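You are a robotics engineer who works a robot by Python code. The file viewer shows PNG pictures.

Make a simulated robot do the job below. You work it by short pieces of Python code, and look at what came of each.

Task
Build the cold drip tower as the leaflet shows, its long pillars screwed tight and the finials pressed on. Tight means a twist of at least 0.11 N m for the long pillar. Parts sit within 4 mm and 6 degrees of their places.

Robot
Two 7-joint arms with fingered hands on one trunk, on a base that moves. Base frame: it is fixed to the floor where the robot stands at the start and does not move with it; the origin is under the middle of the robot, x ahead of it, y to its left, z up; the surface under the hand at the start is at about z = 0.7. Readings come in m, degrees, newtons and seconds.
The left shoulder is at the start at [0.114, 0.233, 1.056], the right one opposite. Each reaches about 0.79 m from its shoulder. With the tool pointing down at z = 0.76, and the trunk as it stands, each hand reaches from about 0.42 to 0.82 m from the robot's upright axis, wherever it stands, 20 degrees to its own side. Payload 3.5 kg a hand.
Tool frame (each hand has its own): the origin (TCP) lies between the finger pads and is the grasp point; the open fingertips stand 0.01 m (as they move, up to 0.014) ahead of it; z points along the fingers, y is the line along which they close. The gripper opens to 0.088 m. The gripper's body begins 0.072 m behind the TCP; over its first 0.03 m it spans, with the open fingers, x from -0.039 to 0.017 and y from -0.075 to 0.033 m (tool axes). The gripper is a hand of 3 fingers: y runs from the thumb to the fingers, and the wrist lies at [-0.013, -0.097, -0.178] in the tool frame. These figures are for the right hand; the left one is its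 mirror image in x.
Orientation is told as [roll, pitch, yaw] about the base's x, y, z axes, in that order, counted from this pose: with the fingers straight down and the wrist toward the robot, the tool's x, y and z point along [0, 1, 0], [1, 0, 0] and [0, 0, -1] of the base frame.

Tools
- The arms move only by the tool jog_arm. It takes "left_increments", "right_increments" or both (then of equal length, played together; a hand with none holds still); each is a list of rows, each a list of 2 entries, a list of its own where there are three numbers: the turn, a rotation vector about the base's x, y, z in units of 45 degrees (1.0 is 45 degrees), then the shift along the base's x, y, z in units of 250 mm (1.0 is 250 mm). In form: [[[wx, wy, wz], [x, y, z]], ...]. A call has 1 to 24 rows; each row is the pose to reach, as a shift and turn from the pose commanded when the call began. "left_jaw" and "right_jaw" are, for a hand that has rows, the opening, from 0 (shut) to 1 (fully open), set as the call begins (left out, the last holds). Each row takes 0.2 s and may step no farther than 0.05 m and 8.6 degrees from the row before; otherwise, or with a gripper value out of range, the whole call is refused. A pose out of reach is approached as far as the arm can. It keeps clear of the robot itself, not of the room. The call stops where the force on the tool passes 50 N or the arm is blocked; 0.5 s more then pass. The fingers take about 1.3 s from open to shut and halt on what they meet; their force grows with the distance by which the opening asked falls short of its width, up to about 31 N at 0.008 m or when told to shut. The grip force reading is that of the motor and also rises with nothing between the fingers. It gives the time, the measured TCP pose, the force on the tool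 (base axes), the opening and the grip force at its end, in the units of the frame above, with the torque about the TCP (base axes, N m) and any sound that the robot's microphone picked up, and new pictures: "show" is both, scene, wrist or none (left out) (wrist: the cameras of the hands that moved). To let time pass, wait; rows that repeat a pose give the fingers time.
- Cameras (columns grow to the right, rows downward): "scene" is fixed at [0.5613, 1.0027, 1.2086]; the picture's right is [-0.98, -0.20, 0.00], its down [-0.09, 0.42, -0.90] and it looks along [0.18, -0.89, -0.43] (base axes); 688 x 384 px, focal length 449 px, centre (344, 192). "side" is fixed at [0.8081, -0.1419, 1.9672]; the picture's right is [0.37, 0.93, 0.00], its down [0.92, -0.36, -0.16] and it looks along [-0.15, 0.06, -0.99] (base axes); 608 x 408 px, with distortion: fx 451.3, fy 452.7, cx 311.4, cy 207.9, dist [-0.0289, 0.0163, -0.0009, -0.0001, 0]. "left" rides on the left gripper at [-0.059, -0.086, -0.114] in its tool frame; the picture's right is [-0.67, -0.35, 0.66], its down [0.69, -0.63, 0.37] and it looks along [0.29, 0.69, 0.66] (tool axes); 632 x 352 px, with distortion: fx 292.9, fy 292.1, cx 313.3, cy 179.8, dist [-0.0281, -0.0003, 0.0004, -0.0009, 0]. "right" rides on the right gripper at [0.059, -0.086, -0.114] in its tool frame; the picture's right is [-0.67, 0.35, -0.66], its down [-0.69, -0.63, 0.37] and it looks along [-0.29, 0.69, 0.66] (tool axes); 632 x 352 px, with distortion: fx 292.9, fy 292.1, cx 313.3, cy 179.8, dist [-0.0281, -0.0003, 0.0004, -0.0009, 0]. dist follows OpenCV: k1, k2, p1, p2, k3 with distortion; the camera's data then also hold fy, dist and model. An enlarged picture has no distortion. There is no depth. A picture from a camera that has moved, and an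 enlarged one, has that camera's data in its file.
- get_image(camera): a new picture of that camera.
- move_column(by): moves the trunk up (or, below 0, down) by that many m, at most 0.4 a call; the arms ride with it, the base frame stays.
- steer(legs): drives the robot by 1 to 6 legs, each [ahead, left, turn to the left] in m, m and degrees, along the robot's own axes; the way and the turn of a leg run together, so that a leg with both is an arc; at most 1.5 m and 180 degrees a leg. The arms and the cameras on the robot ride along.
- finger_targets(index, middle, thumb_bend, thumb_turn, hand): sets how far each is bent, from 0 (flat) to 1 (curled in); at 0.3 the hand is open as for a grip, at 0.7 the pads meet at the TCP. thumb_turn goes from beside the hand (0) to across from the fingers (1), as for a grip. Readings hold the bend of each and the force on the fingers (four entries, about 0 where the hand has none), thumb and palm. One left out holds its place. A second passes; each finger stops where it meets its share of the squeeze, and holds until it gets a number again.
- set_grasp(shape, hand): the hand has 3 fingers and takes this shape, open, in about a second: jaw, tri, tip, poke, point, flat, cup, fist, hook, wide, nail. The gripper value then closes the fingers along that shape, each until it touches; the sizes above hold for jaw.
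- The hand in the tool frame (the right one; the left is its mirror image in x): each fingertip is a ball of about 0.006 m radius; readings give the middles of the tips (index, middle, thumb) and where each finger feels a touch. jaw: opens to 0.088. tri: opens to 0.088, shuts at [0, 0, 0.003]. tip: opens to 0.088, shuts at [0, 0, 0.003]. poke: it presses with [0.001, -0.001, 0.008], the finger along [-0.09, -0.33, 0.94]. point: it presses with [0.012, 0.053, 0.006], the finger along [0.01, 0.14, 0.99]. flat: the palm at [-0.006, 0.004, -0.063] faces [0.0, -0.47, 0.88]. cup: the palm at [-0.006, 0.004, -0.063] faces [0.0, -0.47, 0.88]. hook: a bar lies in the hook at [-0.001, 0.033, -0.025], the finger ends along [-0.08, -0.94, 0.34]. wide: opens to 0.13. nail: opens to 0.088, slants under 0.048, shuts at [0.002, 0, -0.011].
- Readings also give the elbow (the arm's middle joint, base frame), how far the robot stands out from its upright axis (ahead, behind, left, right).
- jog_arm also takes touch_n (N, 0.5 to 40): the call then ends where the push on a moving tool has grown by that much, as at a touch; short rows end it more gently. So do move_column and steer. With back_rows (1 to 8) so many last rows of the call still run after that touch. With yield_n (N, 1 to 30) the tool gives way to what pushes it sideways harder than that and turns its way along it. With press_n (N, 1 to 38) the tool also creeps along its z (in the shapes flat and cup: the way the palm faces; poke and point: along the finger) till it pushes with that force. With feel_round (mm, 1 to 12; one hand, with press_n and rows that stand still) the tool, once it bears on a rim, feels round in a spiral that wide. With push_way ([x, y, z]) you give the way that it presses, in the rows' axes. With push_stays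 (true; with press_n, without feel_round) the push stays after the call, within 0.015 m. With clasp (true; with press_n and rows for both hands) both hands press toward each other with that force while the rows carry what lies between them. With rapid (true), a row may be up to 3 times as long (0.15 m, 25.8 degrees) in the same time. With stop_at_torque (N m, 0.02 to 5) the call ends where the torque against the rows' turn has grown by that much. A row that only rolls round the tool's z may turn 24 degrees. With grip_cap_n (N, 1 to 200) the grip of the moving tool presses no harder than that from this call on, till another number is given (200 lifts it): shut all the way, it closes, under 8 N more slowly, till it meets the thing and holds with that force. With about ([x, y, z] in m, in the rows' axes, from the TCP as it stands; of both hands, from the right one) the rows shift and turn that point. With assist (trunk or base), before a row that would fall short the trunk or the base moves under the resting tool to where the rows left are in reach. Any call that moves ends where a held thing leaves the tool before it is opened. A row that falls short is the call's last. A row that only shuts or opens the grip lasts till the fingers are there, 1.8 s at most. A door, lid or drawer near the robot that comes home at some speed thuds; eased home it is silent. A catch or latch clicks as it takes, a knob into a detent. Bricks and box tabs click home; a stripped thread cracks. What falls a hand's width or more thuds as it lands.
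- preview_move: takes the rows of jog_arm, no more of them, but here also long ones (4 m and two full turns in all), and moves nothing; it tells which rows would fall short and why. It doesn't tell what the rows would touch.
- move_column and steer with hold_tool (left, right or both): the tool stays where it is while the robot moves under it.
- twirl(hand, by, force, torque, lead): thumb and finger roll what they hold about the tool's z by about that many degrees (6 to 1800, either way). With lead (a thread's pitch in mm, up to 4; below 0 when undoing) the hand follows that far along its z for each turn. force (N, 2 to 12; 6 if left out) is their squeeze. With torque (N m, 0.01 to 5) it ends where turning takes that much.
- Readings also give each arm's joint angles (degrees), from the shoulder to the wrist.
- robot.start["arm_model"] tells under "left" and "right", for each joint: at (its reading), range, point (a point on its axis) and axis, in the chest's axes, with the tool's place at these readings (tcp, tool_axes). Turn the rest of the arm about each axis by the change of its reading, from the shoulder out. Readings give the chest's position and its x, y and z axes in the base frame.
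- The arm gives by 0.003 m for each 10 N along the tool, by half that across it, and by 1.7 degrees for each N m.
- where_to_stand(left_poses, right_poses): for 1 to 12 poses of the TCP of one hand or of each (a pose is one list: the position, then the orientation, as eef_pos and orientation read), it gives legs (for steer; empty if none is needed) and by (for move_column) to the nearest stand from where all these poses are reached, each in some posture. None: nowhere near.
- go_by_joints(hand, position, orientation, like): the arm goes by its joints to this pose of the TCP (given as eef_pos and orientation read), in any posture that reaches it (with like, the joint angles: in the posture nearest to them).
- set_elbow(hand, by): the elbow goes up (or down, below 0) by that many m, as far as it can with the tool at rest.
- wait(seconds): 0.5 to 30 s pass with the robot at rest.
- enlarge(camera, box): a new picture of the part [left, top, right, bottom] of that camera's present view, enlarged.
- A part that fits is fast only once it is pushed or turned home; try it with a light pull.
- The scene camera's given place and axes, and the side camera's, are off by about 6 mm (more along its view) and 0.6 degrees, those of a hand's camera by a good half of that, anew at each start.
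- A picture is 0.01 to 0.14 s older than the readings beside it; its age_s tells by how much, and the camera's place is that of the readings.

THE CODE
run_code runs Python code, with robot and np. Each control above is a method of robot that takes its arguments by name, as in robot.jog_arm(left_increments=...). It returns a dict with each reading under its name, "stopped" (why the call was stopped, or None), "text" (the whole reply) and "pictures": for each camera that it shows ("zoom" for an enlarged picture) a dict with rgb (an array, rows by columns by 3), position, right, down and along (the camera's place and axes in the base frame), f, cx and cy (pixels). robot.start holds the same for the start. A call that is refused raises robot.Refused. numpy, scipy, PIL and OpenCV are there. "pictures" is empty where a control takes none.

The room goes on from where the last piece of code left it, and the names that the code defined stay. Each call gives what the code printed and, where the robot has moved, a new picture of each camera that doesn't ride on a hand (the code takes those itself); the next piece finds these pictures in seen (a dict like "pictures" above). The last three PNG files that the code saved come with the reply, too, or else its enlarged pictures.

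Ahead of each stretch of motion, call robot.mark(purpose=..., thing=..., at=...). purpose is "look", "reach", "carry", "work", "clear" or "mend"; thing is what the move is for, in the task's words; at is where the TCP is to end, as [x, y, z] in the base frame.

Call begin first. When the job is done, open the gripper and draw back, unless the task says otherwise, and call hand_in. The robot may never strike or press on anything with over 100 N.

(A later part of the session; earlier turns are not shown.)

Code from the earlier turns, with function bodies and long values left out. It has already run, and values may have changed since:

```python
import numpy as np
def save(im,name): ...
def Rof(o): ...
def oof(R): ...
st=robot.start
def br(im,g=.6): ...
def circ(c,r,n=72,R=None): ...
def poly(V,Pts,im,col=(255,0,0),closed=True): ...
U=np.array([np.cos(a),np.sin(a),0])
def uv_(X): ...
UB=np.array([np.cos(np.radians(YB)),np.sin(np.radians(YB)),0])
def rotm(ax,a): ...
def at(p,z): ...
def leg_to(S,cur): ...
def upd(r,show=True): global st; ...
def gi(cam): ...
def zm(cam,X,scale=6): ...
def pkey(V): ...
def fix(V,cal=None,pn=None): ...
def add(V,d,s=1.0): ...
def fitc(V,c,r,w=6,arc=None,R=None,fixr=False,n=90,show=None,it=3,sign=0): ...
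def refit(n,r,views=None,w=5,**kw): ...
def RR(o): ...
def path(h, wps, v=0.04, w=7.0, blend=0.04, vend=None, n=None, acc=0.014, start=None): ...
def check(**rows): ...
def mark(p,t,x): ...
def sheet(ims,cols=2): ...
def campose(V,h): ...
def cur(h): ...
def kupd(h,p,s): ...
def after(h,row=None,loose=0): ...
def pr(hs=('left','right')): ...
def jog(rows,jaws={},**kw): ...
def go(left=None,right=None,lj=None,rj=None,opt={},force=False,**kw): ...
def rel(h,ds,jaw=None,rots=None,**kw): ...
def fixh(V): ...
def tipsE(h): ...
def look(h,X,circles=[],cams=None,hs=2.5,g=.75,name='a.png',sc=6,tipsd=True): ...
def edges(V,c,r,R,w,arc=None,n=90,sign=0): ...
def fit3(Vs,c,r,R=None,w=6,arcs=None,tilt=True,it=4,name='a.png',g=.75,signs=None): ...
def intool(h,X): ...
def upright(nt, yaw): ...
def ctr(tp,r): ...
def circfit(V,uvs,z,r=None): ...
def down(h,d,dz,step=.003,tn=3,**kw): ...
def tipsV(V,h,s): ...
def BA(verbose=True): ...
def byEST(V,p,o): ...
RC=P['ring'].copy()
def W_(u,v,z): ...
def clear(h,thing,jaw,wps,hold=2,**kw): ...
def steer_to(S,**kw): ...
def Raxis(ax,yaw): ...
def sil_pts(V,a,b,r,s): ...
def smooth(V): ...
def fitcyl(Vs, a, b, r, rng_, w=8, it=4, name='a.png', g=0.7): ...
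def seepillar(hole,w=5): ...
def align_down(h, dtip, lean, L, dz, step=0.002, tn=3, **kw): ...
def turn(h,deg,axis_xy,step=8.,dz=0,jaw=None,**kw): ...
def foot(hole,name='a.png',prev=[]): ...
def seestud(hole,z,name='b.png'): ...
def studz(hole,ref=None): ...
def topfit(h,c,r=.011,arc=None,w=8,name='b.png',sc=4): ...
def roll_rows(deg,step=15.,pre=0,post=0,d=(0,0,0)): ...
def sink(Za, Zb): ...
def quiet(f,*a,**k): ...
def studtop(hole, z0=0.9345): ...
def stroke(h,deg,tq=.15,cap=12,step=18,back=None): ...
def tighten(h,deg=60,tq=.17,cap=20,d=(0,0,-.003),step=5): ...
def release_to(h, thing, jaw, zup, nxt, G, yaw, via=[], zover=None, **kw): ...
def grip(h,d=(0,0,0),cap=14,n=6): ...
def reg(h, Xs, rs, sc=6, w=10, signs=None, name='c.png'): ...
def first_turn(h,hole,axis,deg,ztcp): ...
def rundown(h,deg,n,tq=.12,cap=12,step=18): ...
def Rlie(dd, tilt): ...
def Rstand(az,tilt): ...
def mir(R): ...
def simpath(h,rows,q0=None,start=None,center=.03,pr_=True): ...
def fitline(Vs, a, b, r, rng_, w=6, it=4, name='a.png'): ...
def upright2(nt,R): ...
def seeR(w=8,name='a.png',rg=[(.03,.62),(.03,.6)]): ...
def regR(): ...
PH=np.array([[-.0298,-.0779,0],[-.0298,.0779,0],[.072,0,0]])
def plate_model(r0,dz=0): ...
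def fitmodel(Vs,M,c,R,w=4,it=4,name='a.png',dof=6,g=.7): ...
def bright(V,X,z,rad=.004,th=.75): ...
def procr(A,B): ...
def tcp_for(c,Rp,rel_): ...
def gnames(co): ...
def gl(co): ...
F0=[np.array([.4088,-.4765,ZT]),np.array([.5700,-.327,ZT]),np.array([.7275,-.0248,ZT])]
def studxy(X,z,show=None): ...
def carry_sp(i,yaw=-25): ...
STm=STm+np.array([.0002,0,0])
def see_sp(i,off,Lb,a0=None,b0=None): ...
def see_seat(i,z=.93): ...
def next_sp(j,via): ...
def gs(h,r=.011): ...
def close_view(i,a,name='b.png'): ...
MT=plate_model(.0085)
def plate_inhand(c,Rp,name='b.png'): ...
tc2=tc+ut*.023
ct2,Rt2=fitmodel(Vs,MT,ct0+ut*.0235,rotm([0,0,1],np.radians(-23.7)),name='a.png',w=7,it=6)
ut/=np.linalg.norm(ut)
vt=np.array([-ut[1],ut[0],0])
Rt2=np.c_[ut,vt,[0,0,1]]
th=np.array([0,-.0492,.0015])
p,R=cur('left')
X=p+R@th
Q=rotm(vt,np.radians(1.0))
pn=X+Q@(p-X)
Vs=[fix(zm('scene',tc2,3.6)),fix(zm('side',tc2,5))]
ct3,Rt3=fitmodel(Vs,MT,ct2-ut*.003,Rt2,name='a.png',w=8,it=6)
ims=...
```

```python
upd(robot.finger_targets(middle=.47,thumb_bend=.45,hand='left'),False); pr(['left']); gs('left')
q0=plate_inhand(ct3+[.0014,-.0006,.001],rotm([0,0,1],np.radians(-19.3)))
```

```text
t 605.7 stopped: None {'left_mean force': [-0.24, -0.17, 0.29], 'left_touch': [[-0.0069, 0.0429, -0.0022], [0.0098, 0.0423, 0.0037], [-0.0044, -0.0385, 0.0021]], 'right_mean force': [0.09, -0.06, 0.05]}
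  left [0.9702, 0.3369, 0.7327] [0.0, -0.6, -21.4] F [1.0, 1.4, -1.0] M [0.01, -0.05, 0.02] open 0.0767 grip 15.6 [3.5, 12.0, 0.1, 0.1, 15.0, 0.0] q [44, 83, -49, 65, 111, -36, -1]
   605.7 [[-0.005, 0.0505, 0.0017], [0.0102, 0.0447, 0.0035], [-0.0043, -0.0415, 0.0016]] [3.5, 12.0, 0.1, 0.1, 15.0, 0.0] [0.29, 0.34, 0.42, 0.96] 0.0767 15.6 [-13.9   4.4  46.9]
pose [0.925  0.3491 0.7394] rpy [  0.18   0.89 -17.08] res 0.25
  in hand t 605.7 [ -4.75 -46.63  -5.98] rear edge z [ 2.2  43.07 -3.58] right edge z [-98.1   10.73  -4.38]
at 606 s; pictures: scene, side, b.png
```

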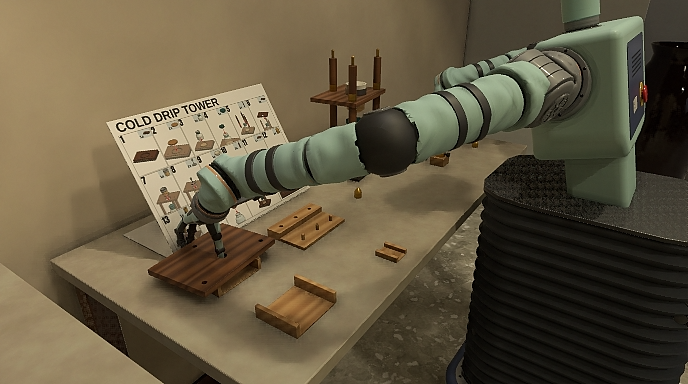

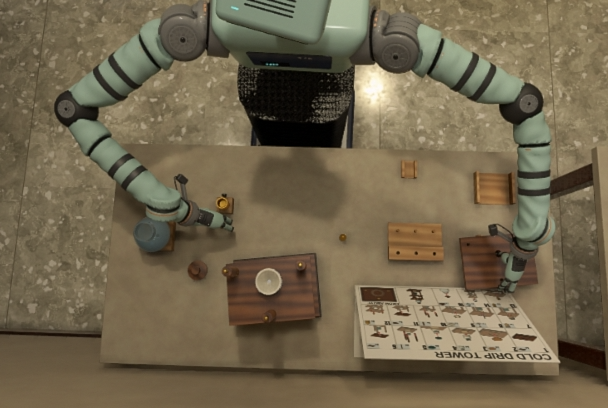

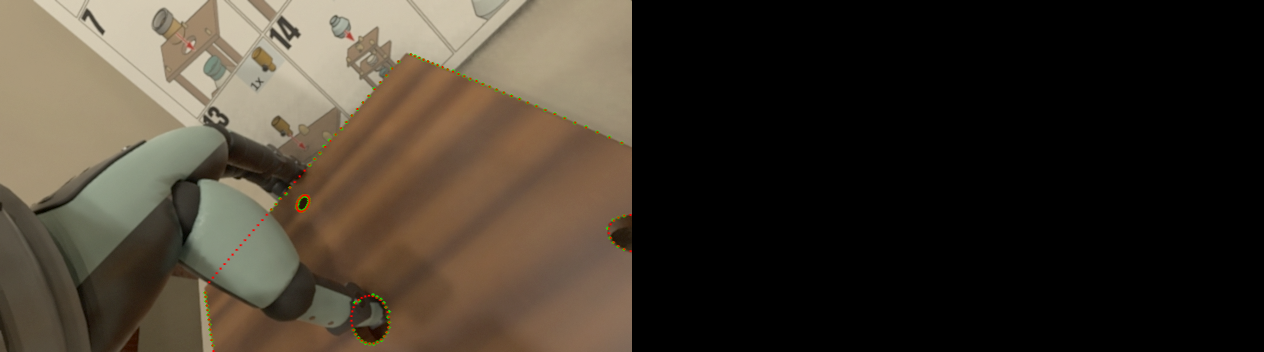

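```python
p,R=cur('left'); mark('carry','top plate',at(RC+UB*.049,1.017))
go(left=[(at(p,p[2]+.007),None)],opt={'v':.005,'acc':.003}); gs('left')
p,R=cur('left'); q1=plate_inhand(p+R@q0[0],R@q0[1])
upd(robot.wait(seconds=2),False); gs('left'); print(st['left_touch'],st['left_mean force'])
q2=plate_inhand(p+R@q1[0],R@q1[1])
Vs=[fix(zm('scene',tc2,3.6)),fix(zm('side',tc2,5))]
ct3,Rt3=fitmodel(Vs,MT,p+R@q2[0]-[.002,0,.001],R@q2[1],name='a.png',w=7,it=6)
```

```text
rows 4 t 607.0 stopped: None {'left_touch': [[-0.0065, 0.043, -0.0017], [0.0102, 0.0414, 0.0036], [-0.0033, -0.0384, 0.0017]]}
  left [0.9699, 0.3371, 0.7387] [0.0, -0.6, -21.4] F [-0.9, -0.3, -1.9] M [0.01, -0.04, 0.03] open 0.0764 grip 16.0 [3.1, 12.4, 0.0, 0.0, 15.2, 0.1] q [44, 84, -49, 65, 112, -37, -1]
  EST left [0.9701 0.3363 0.7405] [ -0.06  -0.59 -21.55] innov [-0.3 -0.3 -2.5] sd [0.5 0.5 0.5]
   607.0 [[-0.005, 0.0505, 0.0017], [0.0102, 0.0447, 0.0035], [-0.0043, -0.0415, 0.0016]] [3.1, 12.4, 0.0, 0.0, 15.2, 0.1] [0.29, 0.34, 0.42, 0.96] 0.0764 16.0 [-13.9   4.4  46.9]
pose [0.9249 0.349  0.7458] rpy [  3.19   1.   -17.25] res 0.25
  in hand t 607.0 [ -4.83 -46.64  -5.74] rear edge z [ 1.93 43.07 -3.26] right edge z [-98.15  10.35   1.25]
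   609.0 [[-0.005, 0.0505, 0.0017], [0.0102, 0.0447, 0.0035], [-0.0043, -0.0415, 0.0016]] [2.7, 12.6, 0.0, 0.1, 14.9, 0.1] [0.29, 0.34, 0.42, 0.96] 0.0765 14.9 [-13.9   4.4  46.9]
[[-0.0064, 0.0434, -0.0008], [0.0103, 0.0414, 0.0023], [-0.0032, -0.0384, 0.0017]] [-0.05, -0.22, -2.01]
pose [0.925  0.349  0.7458] rpy [  2.55   0.95 -17.29] res 0.23
  in hand t 609.0 [ -4.79 -46.6   -5.76] rear edge z [ 1.9  43.11 -3.35] right edge z [-9.820e+01  1.036e+01  9.000e-02]
pose [0.9235 0.3499 0.7437] rpy [  2.46   0.53 -17.29] res 0.26
at 609 s; pictures: scene, side, b.png, a.png
```

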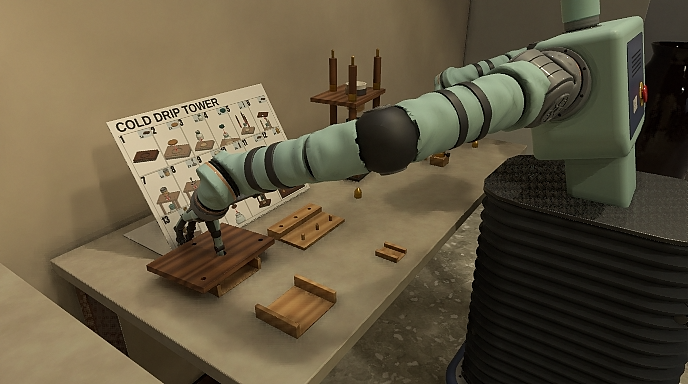

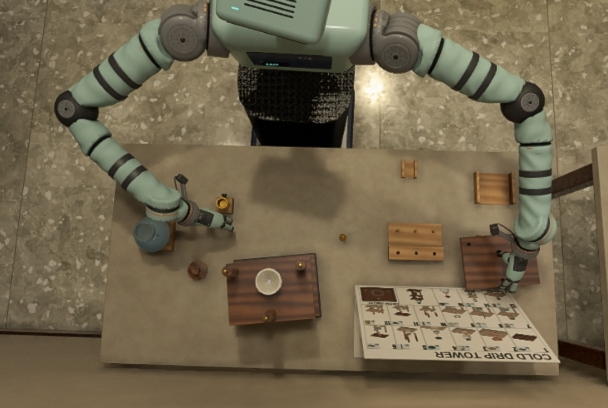

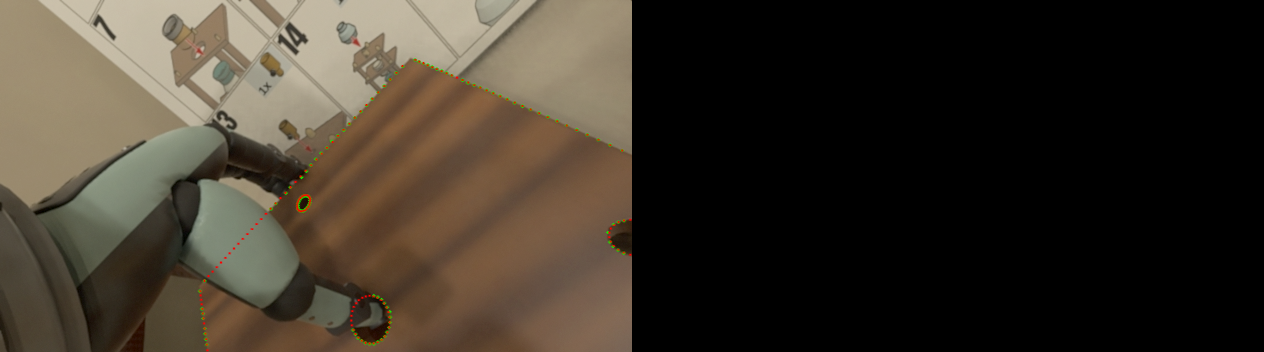

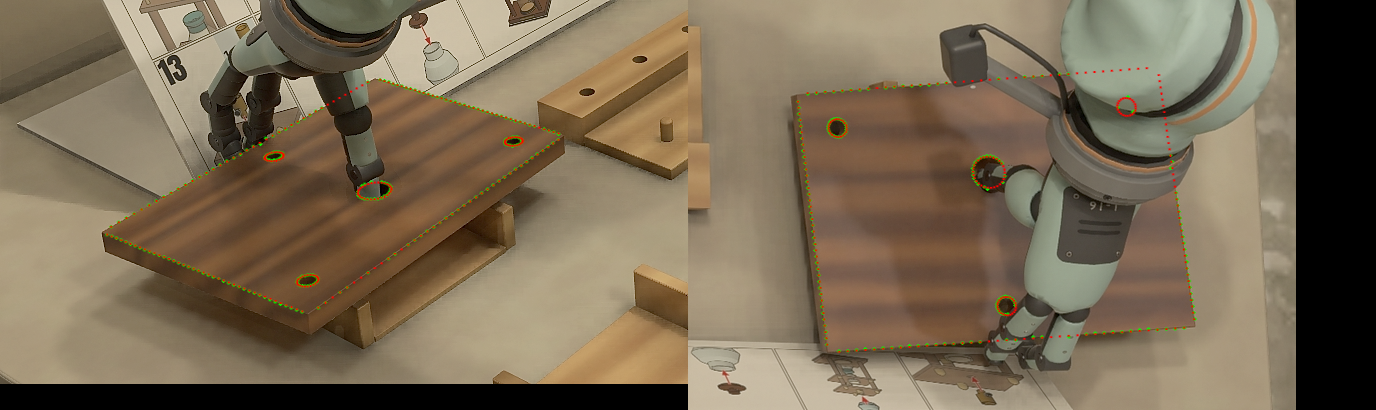

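```python
zt=[studtop(STm[i],1.0305)[0] for i in range(3)]; print(zt)
ims=[]; ST2=np.array([studxy(STm[i],1.031,ims) for i in range(3)])+[.0002,0,0]; print(ST2,(ST2-STm)[:,:2]*1e3); save(np.hstack(ims),'c.png'); tT,RT=procr(PH,ST2); print(tT)
p,R=cur('left'); relp=(R.T@(ct3+[0,0,.001]-p),R.T@Rt3)
pH,RH=tcp_for(at(tT,1.031+.012+.010),RT,relp); print(pH,oof(RH))
wp=[(W_(.735,.655,.875),None,.07),(W_(.775,.39,1.066),None,.09),(at(pH,1.064),RH,.012),(pH,RH)]
rows=path('left',wp,v=.036,acc=.007); print(len(rows)); rows=path('left',wp,v=.036,acc=.007,n=24); o=simpath('left',rows); print(check(left=rows))
for q,e,pt,pp,RR_ in o: print(uv_(pp).round(3),end=' ')
```

```text
[np.float64(1.0307499999999858), np.float64(1.0309999999999864), np.float64(1.0308999999999862)]
[[ 0.72337322 -0.30578226  1.031     ]
 [ 0.76796718 -0.15708655  1.031     ]
 [ 0.84289293 -0.26019956  1.031     ]] [[-0.2408078   0.46442626]
 [ 0.53084157 -0.24402459]
 [-0.12121506 -0.11346571]]
yaw -16.62 res [[-0.1, -0.2], [-0.1, 0.4], [0.2, -0.2]]
[ 0.77411706 -0.23984076  1.031     ]
[ 0.82085023 -0.25298539  1.04924252] [ -2.47019106  -1.29890015 -20.82454154]
29
    [ 45.  84. -49.  65. 111. -38.  -0.] 0.0 elb [0.61 0.43 1.02] wr [0.88 0.38 0.92] tcp [0.97 0.34 0.75]
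    [ 46.  96. -49.  79. 111. -41.  11.] 0.0 elb [0.59 0.45 1.08] wr [0.86 0.37 1.  ] tcp [0.95 0.33 0.82]
    [ 56. 103. -45.  95. 107. -55.  34.] 0.0 elb [0.58 0.45 1.12] wr [0.83 0.31 1.1 ] tcp [0.92 0.26 0.92]
    [ 73.  94. -42. 102. 104. -81.  59.] 0.0 elb [0.62 0.42 1.11] wr [0.8  0.21 1.17] tcp [0.89 0.16 0.99]
    [  92.   78.  -46.   99.  107. -103.   79.] 0.0 elb [0.67 0.34 1.12] wr [0.78 0.1  1.23] tcp [0.87 0.05 1.05]
    [ 104.   58.  -54.   90.  104. -110.   92.] 0.0 elb [0.7  0.24 1.13] wr [ 0.76 -0.02  1.24] tcp [ 0.85 -0.07  1.07]
    [ 111.   39.  -58.   71.   97. -109.   93.] 0.0 elb [0.69 0.13 1.13] wr [ 0.74 -0.13  1.24] tcp [ 0.83 -0.18  1.06]
    [ 116.   26.  -59.   55.   93. -105.   89.] 0.0 elb [0.66 0.07 1.14] wr [ 0.73 -0.19  1.24] tcp [ 0.82 -0.25  1.06]
    [ 114.   25.  -59.   55.   91. -104.   89.] 0.0 elb [0.66 0.06 1.13] wr [ 0.73 -0.2   1.22] tcp [ 0.82 -0.25  1.05]
True
[0.762 0.685 0.747] [0.759 0.682 0.762] [0.754 0.676 0.787] [0.747 0.667 0.821] [0.741 0.651 0.859] [0.741 0.626 0.892] [0.744 0.594 0.919] [0.749 0.56  0.944] [0.754 0.526 0.968] [0.76  0.492 0.992] [0.765 0.458 1.017] [0.771 0.422 1.038] [0.778 0.384 1.054] [0.788 0.344 1.063] [0.798 0.303 1.065] [0.808 0.262 1.065] [0.819 0.222 1.065] [0.829 0.184 1.065] [0.837 0.152 1.064] [0.844 0.126 1.064] [0.85  0.105 1.064] [0.854 0.09  1.062] [0.855 0.086 1.054] [0.855 0.086 1.049]
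at 609 s; pictures: scene, side, c.png
```

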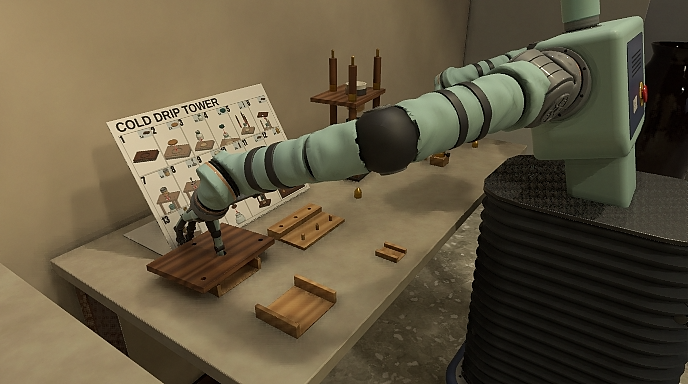

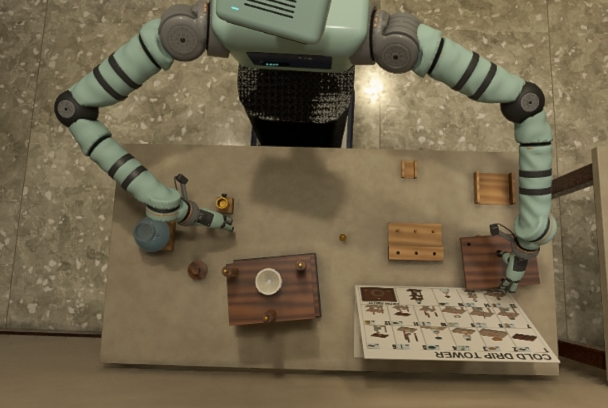

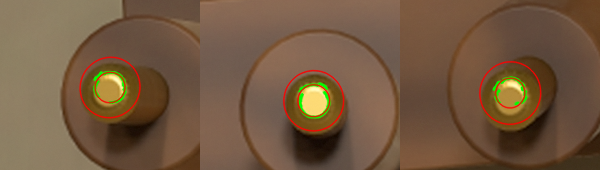

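```python
p,R=cur('left'); p1,R1_=tcp_for(at(ct3-U*.006,.775),rotm([0,0,1],np.radians(-17.2)),relp)
go(left=[(p1,R1_)],opt={'v':.009,'acc':.004,'w':1}); gs('left'); print(st.get('left_touch'))
p,R=cur('left'); q3=plate_inhand(p+R@q2[0],R@q2[1])
Vs=[fix(zm('scene',tc2+[0,0,.035],3.6)),fix(zm('side',tc2+[0,0,.035],5))]
ct3,Rt3=fitmodel(Vs,MT,p+R@q3[0]-[.0015,-.001,.002],R@q3[1],name='a.png',w=7,it=6)
```

```text
rows 7 t 610.6 stopped: None {'left_touch': [[-0.0056, 0.0442, -0.0011], [0.0105, 0.0418, 0.0029], [-0.0032, -0.0377, 0.002]]}
  left [0.966, 0.3389, 0.7721] [-2.2, -1.0, -21.4] F [0.5, -0.4, -2.5] M [-0.01, -0.04, 0.01] open 0.0766 grip 15.2 [2.2, 12.9, 0.1, 0.0, 14.6, 0.0] q [43, 88, -46, 68, 117, -40, -1]
  EST left [0.9648 0.3386 0.7713] [ -2.26  -1.02 -21.47] innov [ 1.  -0.   0.5] sd [0.5 0.5 0.5]
   610.6 [[-0.005, 0.0505, 0.0017], [0.0102, 0.0447, 0.0035], [-0.0043, -0.0415, 0.0016]] [2.2, 12.9, 0.1, 0.0, 14.6, 0.0] [0.29, 0.34, 0.42, 0.96] 0.0766 15.2 [-13.9   4.4  46.9]
[[-0.0056, 0.0442, -0.0011], [0.0105, 0.0418, 0.0029], [-0.0032, -0.0377, 0.002]]
pose [0.9196 0.3514 0.7765] rpy [ -0.11   0.67 -17.21] res 0.25
  in hand t 610.6 [ -4.81 -46.62  -5.79] rear edge z [ 1.98 43.1  -3.41] right edge z [-98.2   10.48  -0.68]
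pose [0.9185 0.3522 0.7751] rpy [  0.04   0.14 -17.27] res 0.25
at 611 s; pictures: scene, side, b.png, a.png
```

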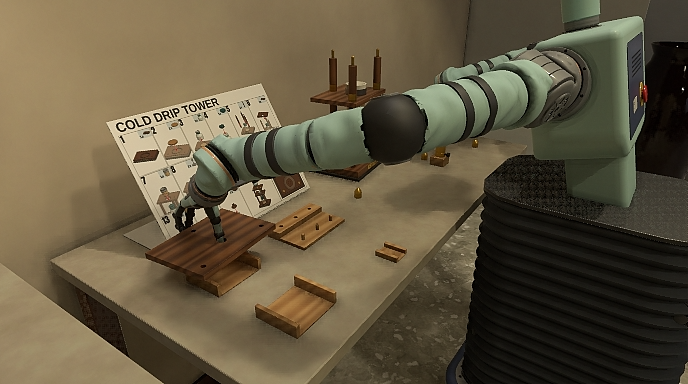

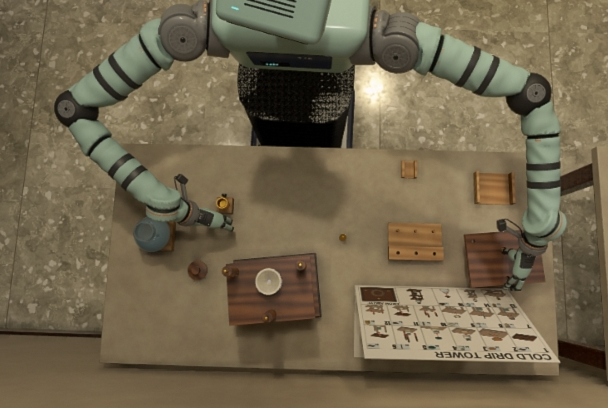

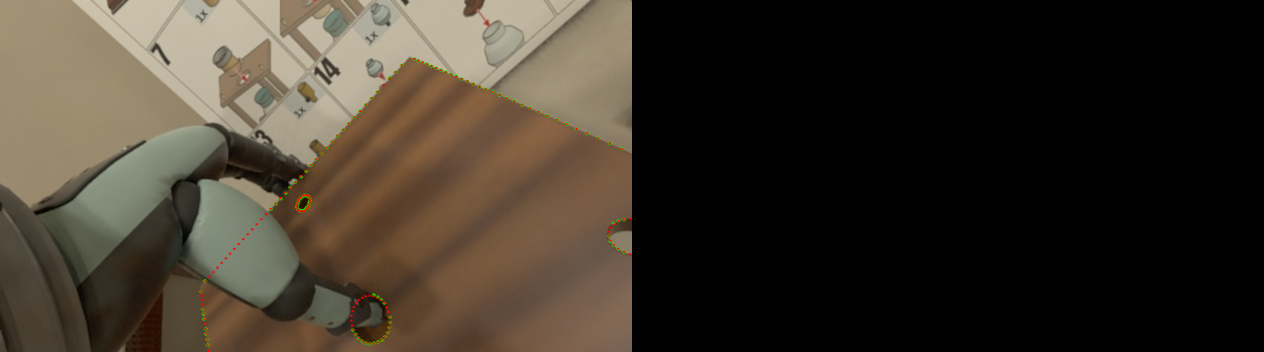

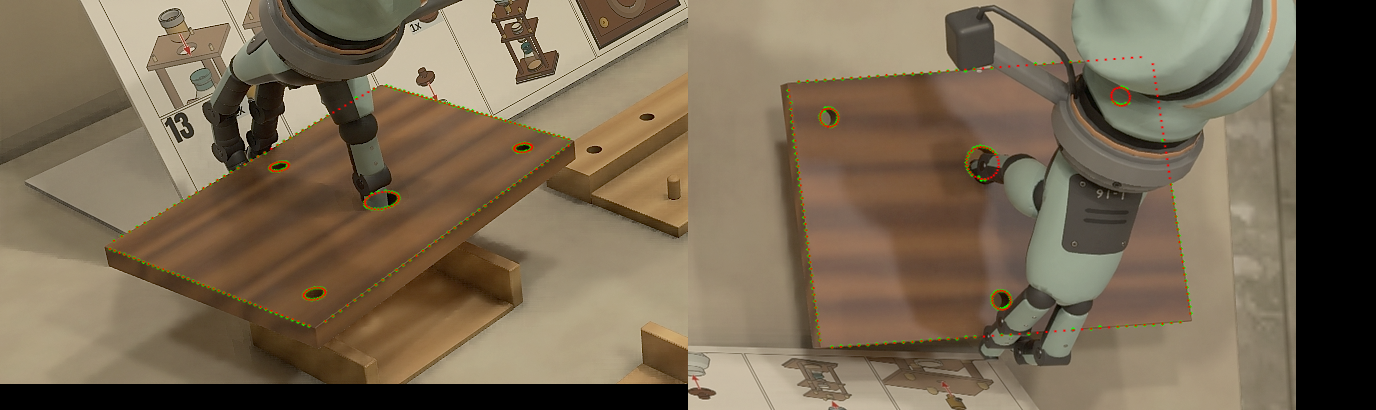

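```python
p,R=cur('left'); relp=(R.T@(ct3-p),R.T@Rt3)
pH,RH=tcp_for(at(tT,1.031+.012+.011),RT,relp); print(pH,oof(RH))
wp=[(W_(.735,.655,.885),None,.07),(W_(.775,.39,1.066),None,.09),(at(pH,1.064),RH,.012),(pH,RH)]
mark('carry','top plate',at(pH,1.017))
go(left=wp,opt={'v':.036,'acc':.007}); gs('left'); print(st.get('left_touch'))
p,R=cur('left'); q4=plate_inhand(p+R@q3[0],R@q3[1])
cq=p+R@relp[0]; Rq=R@q4[1]
Vs=[fix(zm('scene',cq+UB*.02-[0,0,.01],6)),fix(zm('side',cq+UB*.02,4.2))]
ct4,Rt4=fitmodel(Vs,MT,cq,Rq,name='a.png',w=7,it=6); print('pred',cq,'target',tT)
```

```text
[ 0.82059561 -0.25291167  1.05039678] [ -2.28508131  -1.15666574 -20.82060208]
rows 24 t 615.9 stopped: None {'left_touch': [[-0.0054, 0.0439, -0.0008], [0.0099, 0.0438, 0.0026], [-0.0028, -0.0383, 0.0022]]}
  left [0.8208, -0.2547, 1.0515] [-2.1, -1.5, -20.6] F [-0.8, 0.4, -2.2] M [-0.02, -0.07, 0.01] open 0.0764 grip 15.0 [1.8, 13.6, 0.0, 0.0, 14.9, 0.1] q [115, 26, -60, 56, 92, -105, 90]
  EST left [ 0.8213 -0.2546  1.0511] [ -2.21  -1.46 -20.65] innov [ 1.  -2.5  1. ] sd [0.9 0.9 0.9]
   615.9 [[-0.005, 0.0505, 0.0017], [0.01, 0.0453, 0.0034], [-0.0034, -0.0429, 0.0026]] [1.8, 13.6, 0.0, 0.0, 14.9, 0.1] [0.29, 0.34, 0.42, 0.96] 0.0764 15.0 [-12.8   3.7  47.5]
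[[-0.0054, 0.0439, -0.0008], [0.0099, 0.0438, 0.0026], [-0.0028, -0.0383, 0.0022]]
pose [ 0.7761 -0.2428  1.0552] rpy [  2.51   0.1  -16.22] res 0.23
  in hand t 615.9 [ -5.04 -46.26  -5.05] rear edge z [ 2.   43.44 -2.87] right edge z [-98.    10.97   4.36]
pose [ 0.7747 -0.2428  1.0533] rpy [  2.36  -0.2  -16.1 ] res 0.28
pred [ 0.77472012 -0.24169651  1.05445114] target [ 0.77411706 -0.23984076  1.031     ]
at 616 s; pictures: scene, side, b.png, a.png
```

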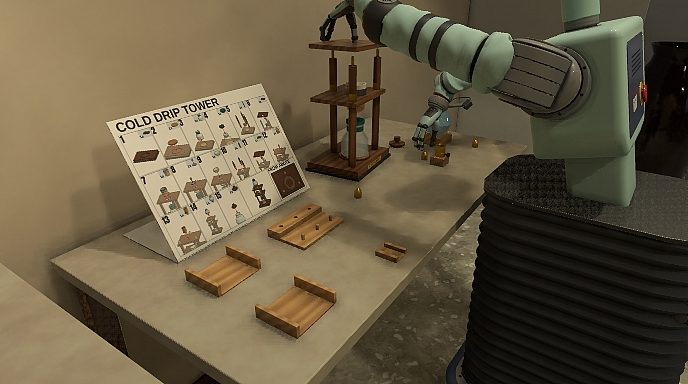

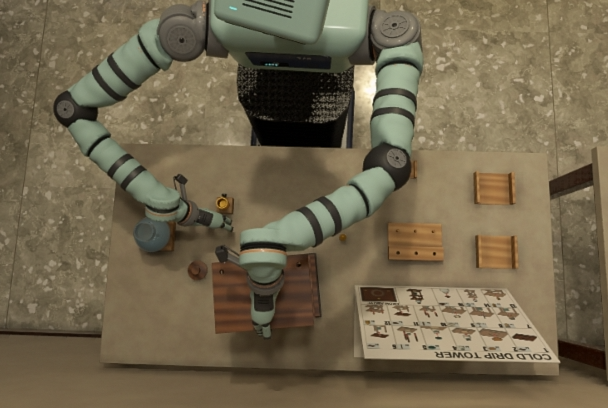

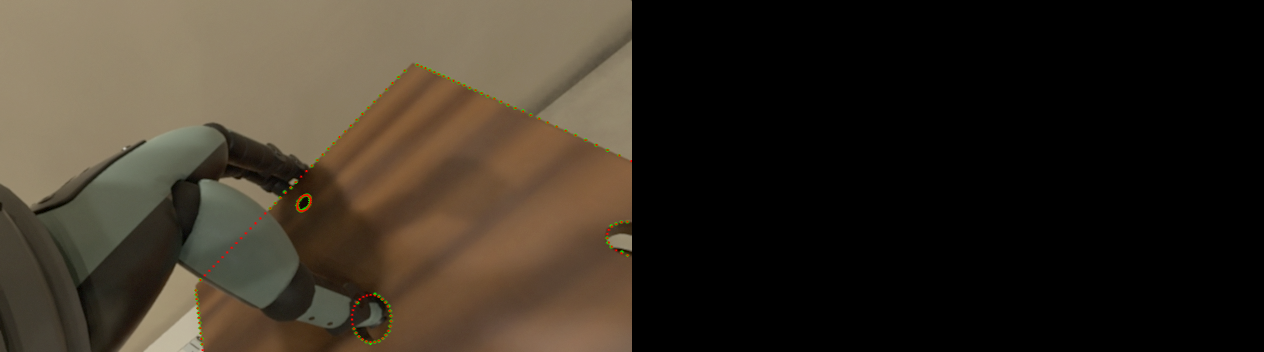

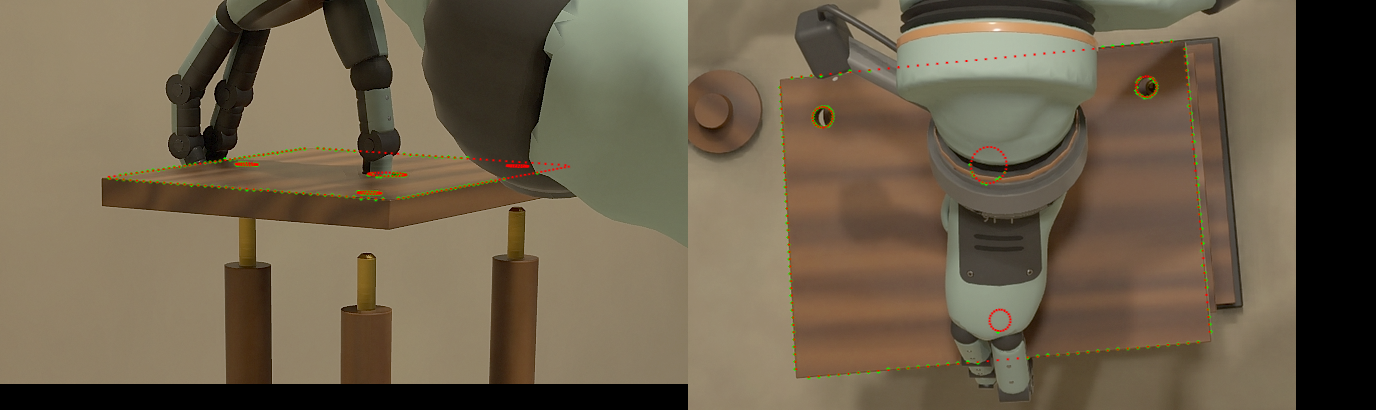

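```python
p,R=cur('left'); relp=(R.T@(ct4-p),R.T@Rt4)
p1,R1_=tcp_for(at(tT,1.0465),RT,relp)
go(left=[(p1,R1_)],opt={'v':.003,'acc':.003,'w':.8}); gs('left')
p,R=cur('left'); cq=p+R@relp[0]; Rq=R@relp[1]
Vs=[fix(zm('scene',cq+UB*.02-[0,0,.01],6)),fix(zm('side',cq+UB*.02,4.2))]
ct4,Rt4=fitmodel(Vs,MT,cq,Rq,name='a.png',w=6,it=6); print('holes - studs',((ct4+(PH-[0,0,.012])@Rt4.T-ST2)*1e3).round(1))
ims=[]
for i in (0,1):
    V=fix(zm('side',at(ST2[i],1.04),24)); im=br(V['rgb'],.6); poly(V,circ(ct4+Rt4@PH[i],.0049),im); poly(V,circ(ST2[i],.002),im,(0,255,0)); ims.append(im)
save(sheet(ims),'b.png')
```

```text
rows 5 t 617.7 stopped: None {'left_touch': [[-0.0067, 0.0442, -0.0001], [0.01, 0.0429, 0.0032], [-0.0032, -0.0374, 0.0019]]}
  left [0.8196, -0.2489, 1.0438] [-4.3, -1.5, -21.0] F [-0.8, -0.2, -1.5] M [0.01, -0.02, 0.01] open 0.0764 grip 15.1 [1.8, 13.6, 0.0, 0.1, 14.8, 0.0] q [113, 29, -59, 61, 92, -103, 92]
  EST left [ 0.8202 -0.2512  1.0438] [ -4.35  -1.5  -21.07] innov [-0.8  2.3 -0.6] sd [0.7 0.7 0.7]
   617.7 [[-0.005, 0.0505, 0.0017], [0.01, 0.0453, 0.0034], [-0.0034, -0.0429, 0.0026]] [1.8, 13.6, 0.0, 0.1, 14.8, 0.0] [0.29, 0.34, 0.42, 0.96] 0.0764 15.1 [-12.8   3.7  47.5]
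pose [ 0.7737 -0.2371  1.0457] rpy [  0.46  -0.15 -16.71] res 0.26
holes - studs [[-0.6  2.8  2. ]
 [-0.4  3.3  3.3]
 [-0.2  2.5  2.9]]
at 618 s; pictures: scene, side, a.png, b.png
```

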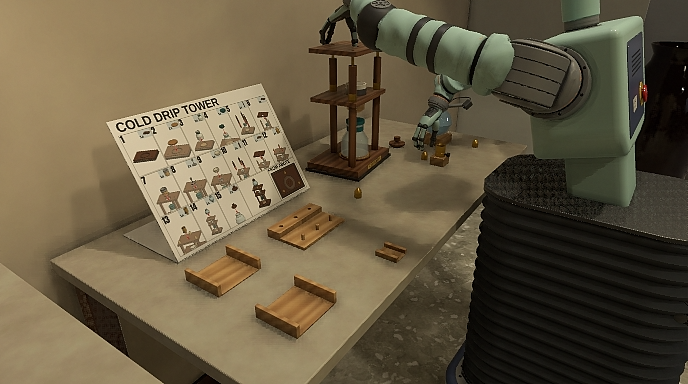

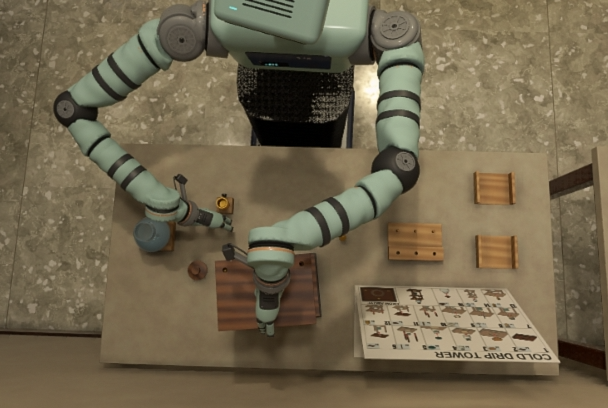

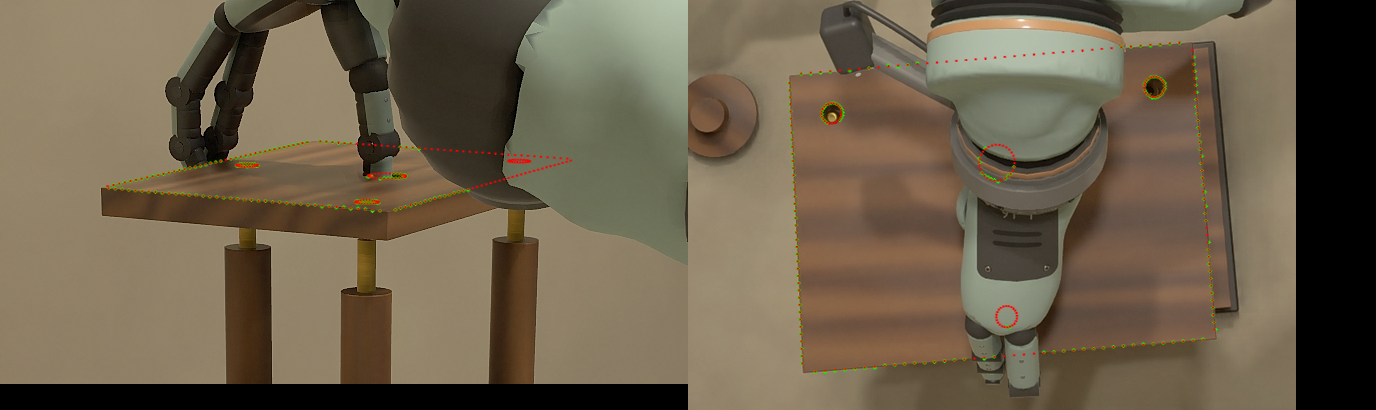

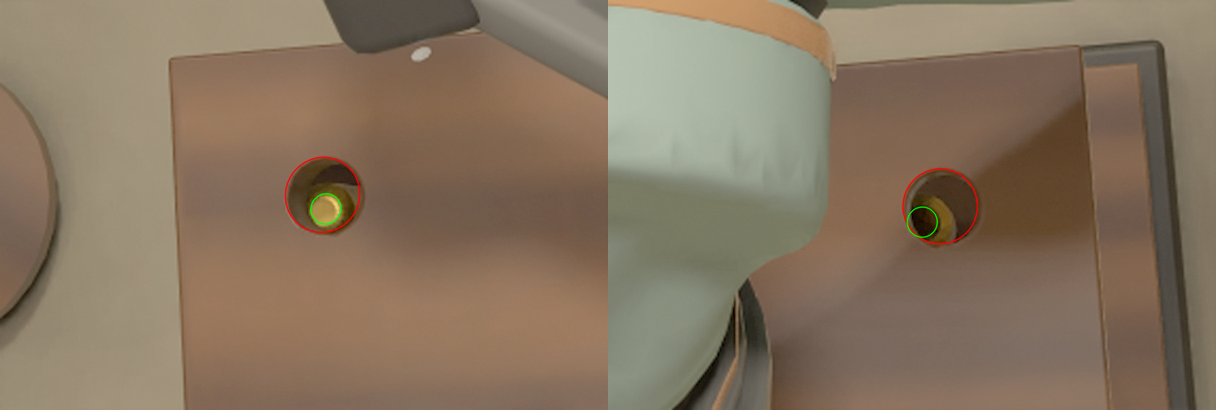

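```python
p,R=cur('left'); mark('carry','top plate',at(p+[.0003,-.0028,0],1.018))
d=np.array([.0003,-.0029,0]); rv=-.4*UB
ds=[d*.6,d+[0,0,-.0005]]+[d+[0,0,-z] for z in np.linspace(.002,.027,11)]
rel('left',ds,rots=[rv*.6]+[rv]*12,touch_n=3.5); gs('left')
p,R=cur('left'); cq=p+R@relp[0]; Rq=R@relp[1]
Vs=[fix(zm('scene',cq+UB*.02-[0,0,.01],6)),fix(zm('side',cq+UB*.02,4.2))]
ct5,Rt5=fitmodel(Vs,MT,cq,Rq,name='a.png',w=6,it=6); print('holes - studs',((ct5+(PH-[0,0,.012])@Rt5.T-ST2)*1e3).round(1))
```

```text
t 621.1 stopped: stopped in row 13 (left hand): the force on the tool changed by as much as was asked; the commanded pose now lies on the row's line, as far along as the tool got {'left_touch': [[-0.0058, 0.0436, 0.0001], [0.0106, 0.0431, 0.0036], [-0.0033, -0.0382, 0.0018]], 'stopped in row 13 (left hand)': "the force on the tool changed by as much as was asked; the commanded pose now lies on the row's line, as far along as the tool got"}
  left [0.8206, -0.2528, 1.0184] [-4.9, -1.4, -21.0] F [1.0, 0.5, 0.1] M [-0.01, -0.06, -0.03] open 0.0764 grip 15.4 [2.2, 13.9, 0.0, 0.0, 14.7, 0.0] q [110, 29, -60, 63, 90, -101, 93]
  EST left [ 0.8198 -0.2534  1.0184] [ -4.93  -1.4  -21.09] innov [-1.2  1.3  1.7] sd [0.8 0.8 1.1]
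   621.1 [[-0.005, 0.0505, 0.0017], [0.01, 0.0453, 0.0034], [-0.0025, -0.0409, 0.0012]] [2.2, 13.9, 0.0, 0.0, 14.7, 0.0] [0.29, 0.34, 0.42, 0.96] 0.0764 15.4 [-12.5   4.6  46.6]
pose [ 0.7734 -0.24    1.0209] rpy [-4.000e-02  1.000e-02 -1.669e+01] res 0.25
holes - studs [[ -0.9  -0.2 -22. ]
 [ -0.8   0.3 -22.1]
 [ -0.6  -0.4 -22.1]]
at 621 s; pictures: scene, side, a.png
```

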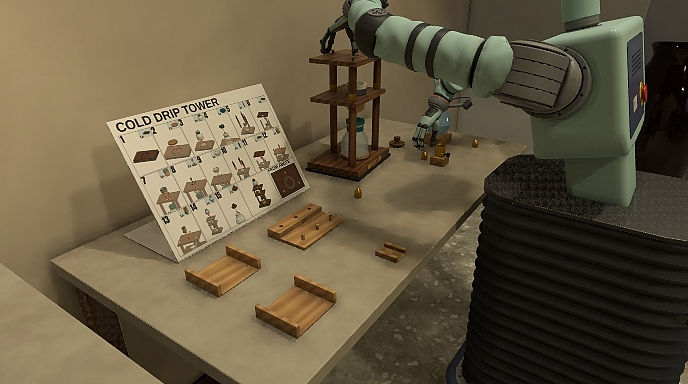

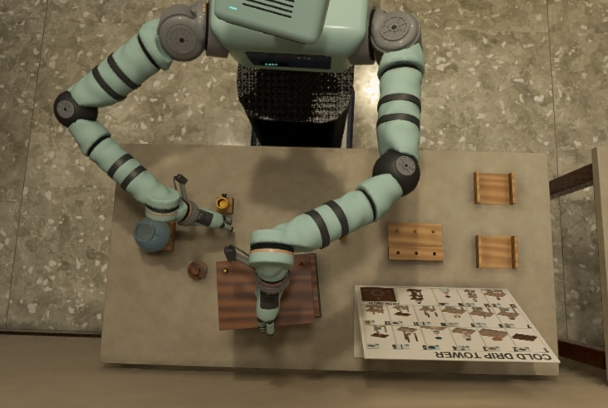

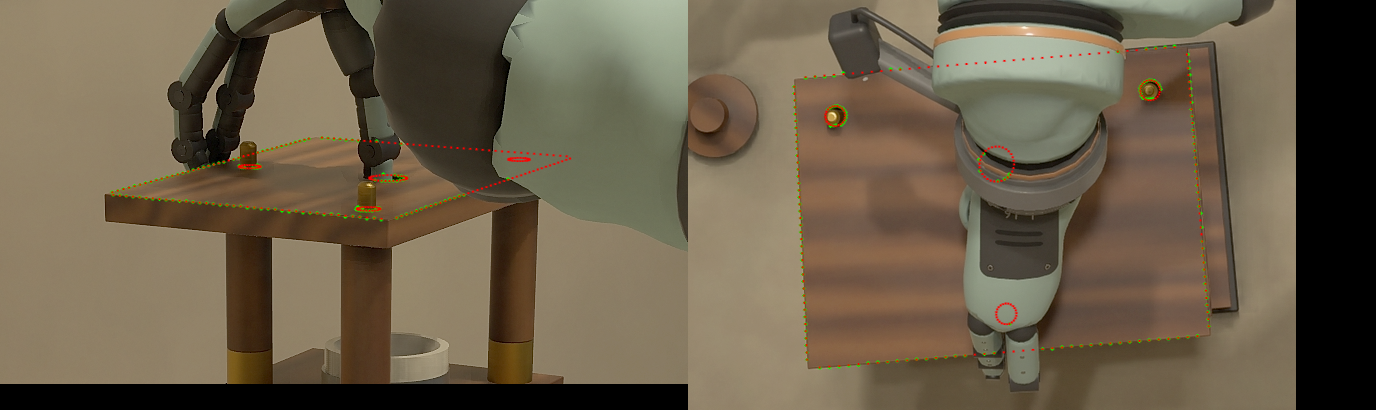

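```python
TPC=ct5.copy(); p,R=cur('left'); d=R@np.array([-.0035,.0018,0]); d[2]=0
mark('clear','top plate',at(p+d,1.055))
ds=[d*.3,d*.7,d,d,d]+[d+[0,0,z] for z in (.002,.006,.012,.02,.03,.037)]
rel('left',ds,jaw=.97,grip_cap_n=11); gs('left')
Vs=[fix(zm('scene',TPC+UB*.02-[0,0,.01],6)),fix(zm('side',TPC+UB*.02,4.2))]
ct6,Rt6=fitmodel(Vs,MT,TPC,Rt5,name='a.png',w=6,it=6)
def finxy(f,name='b.png'):
    Vs=[fix(zm('side',f+[0,0,.01],20)),fix(zm('scene',f+[0,0,.013],20))]
    c_=fitc(Vs[0],f+[0,0,.012],.01,w=10,fixr=True,it=4)[0]; c_[2]=f[2]; ims=[]
    for V in Vs:
        im=br(V['rgb'],.7)
        for z,r in ((0,.01),(.013,.01),(.026,.001)): poly(V,circ(c_+[0,0,z],r),im,(0,255,0))
        ims.append(im)
    save(sheet(ims),name); print(c_); return c_
F3=finxy(F0[2])
```

```text
t 623.8 stopped: None {}
  left [0.8187, -0.2569, 1.0557] [-4.9, -1.3, -21.0] F [0.0, 0.0, 0.0] M [0.01, 0.01, 0.0] open 0.0803 grip 0.1 [0.0, 0.1, 0.1, 0.0, 0.0, 0.0] q [114, 27, -58, 57, 92, -103, 90]
  EST left [ 0.8197 -0.2574  1.0553] [ -4.97  -1.26 -21.1 ] innov [-1.5 -0.5 -0.3] sd [0.7 0.7 0.8]
   623.8 [[-0.0048, 0.0472, 0.0033], [0.0095, 0.0489, 0.0022], [0.0006, -0.0489, 0.0003]] [0.0, 0.1, 0.1, 0.0, 0.0, 0.0] [0.31, 0.31, 0.36, 0.97] 0.0803 0.1 [ 8.1 -0.3 49.2]
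pose [ 0.7737 -0.2403  1.0209] rpy [  0.04   0.04 -16.69] res 0.25
[ 0.72786205 -0.02513096  0.7007    ]
at 624 s; pictures: scene, side, a.png, b.png
```

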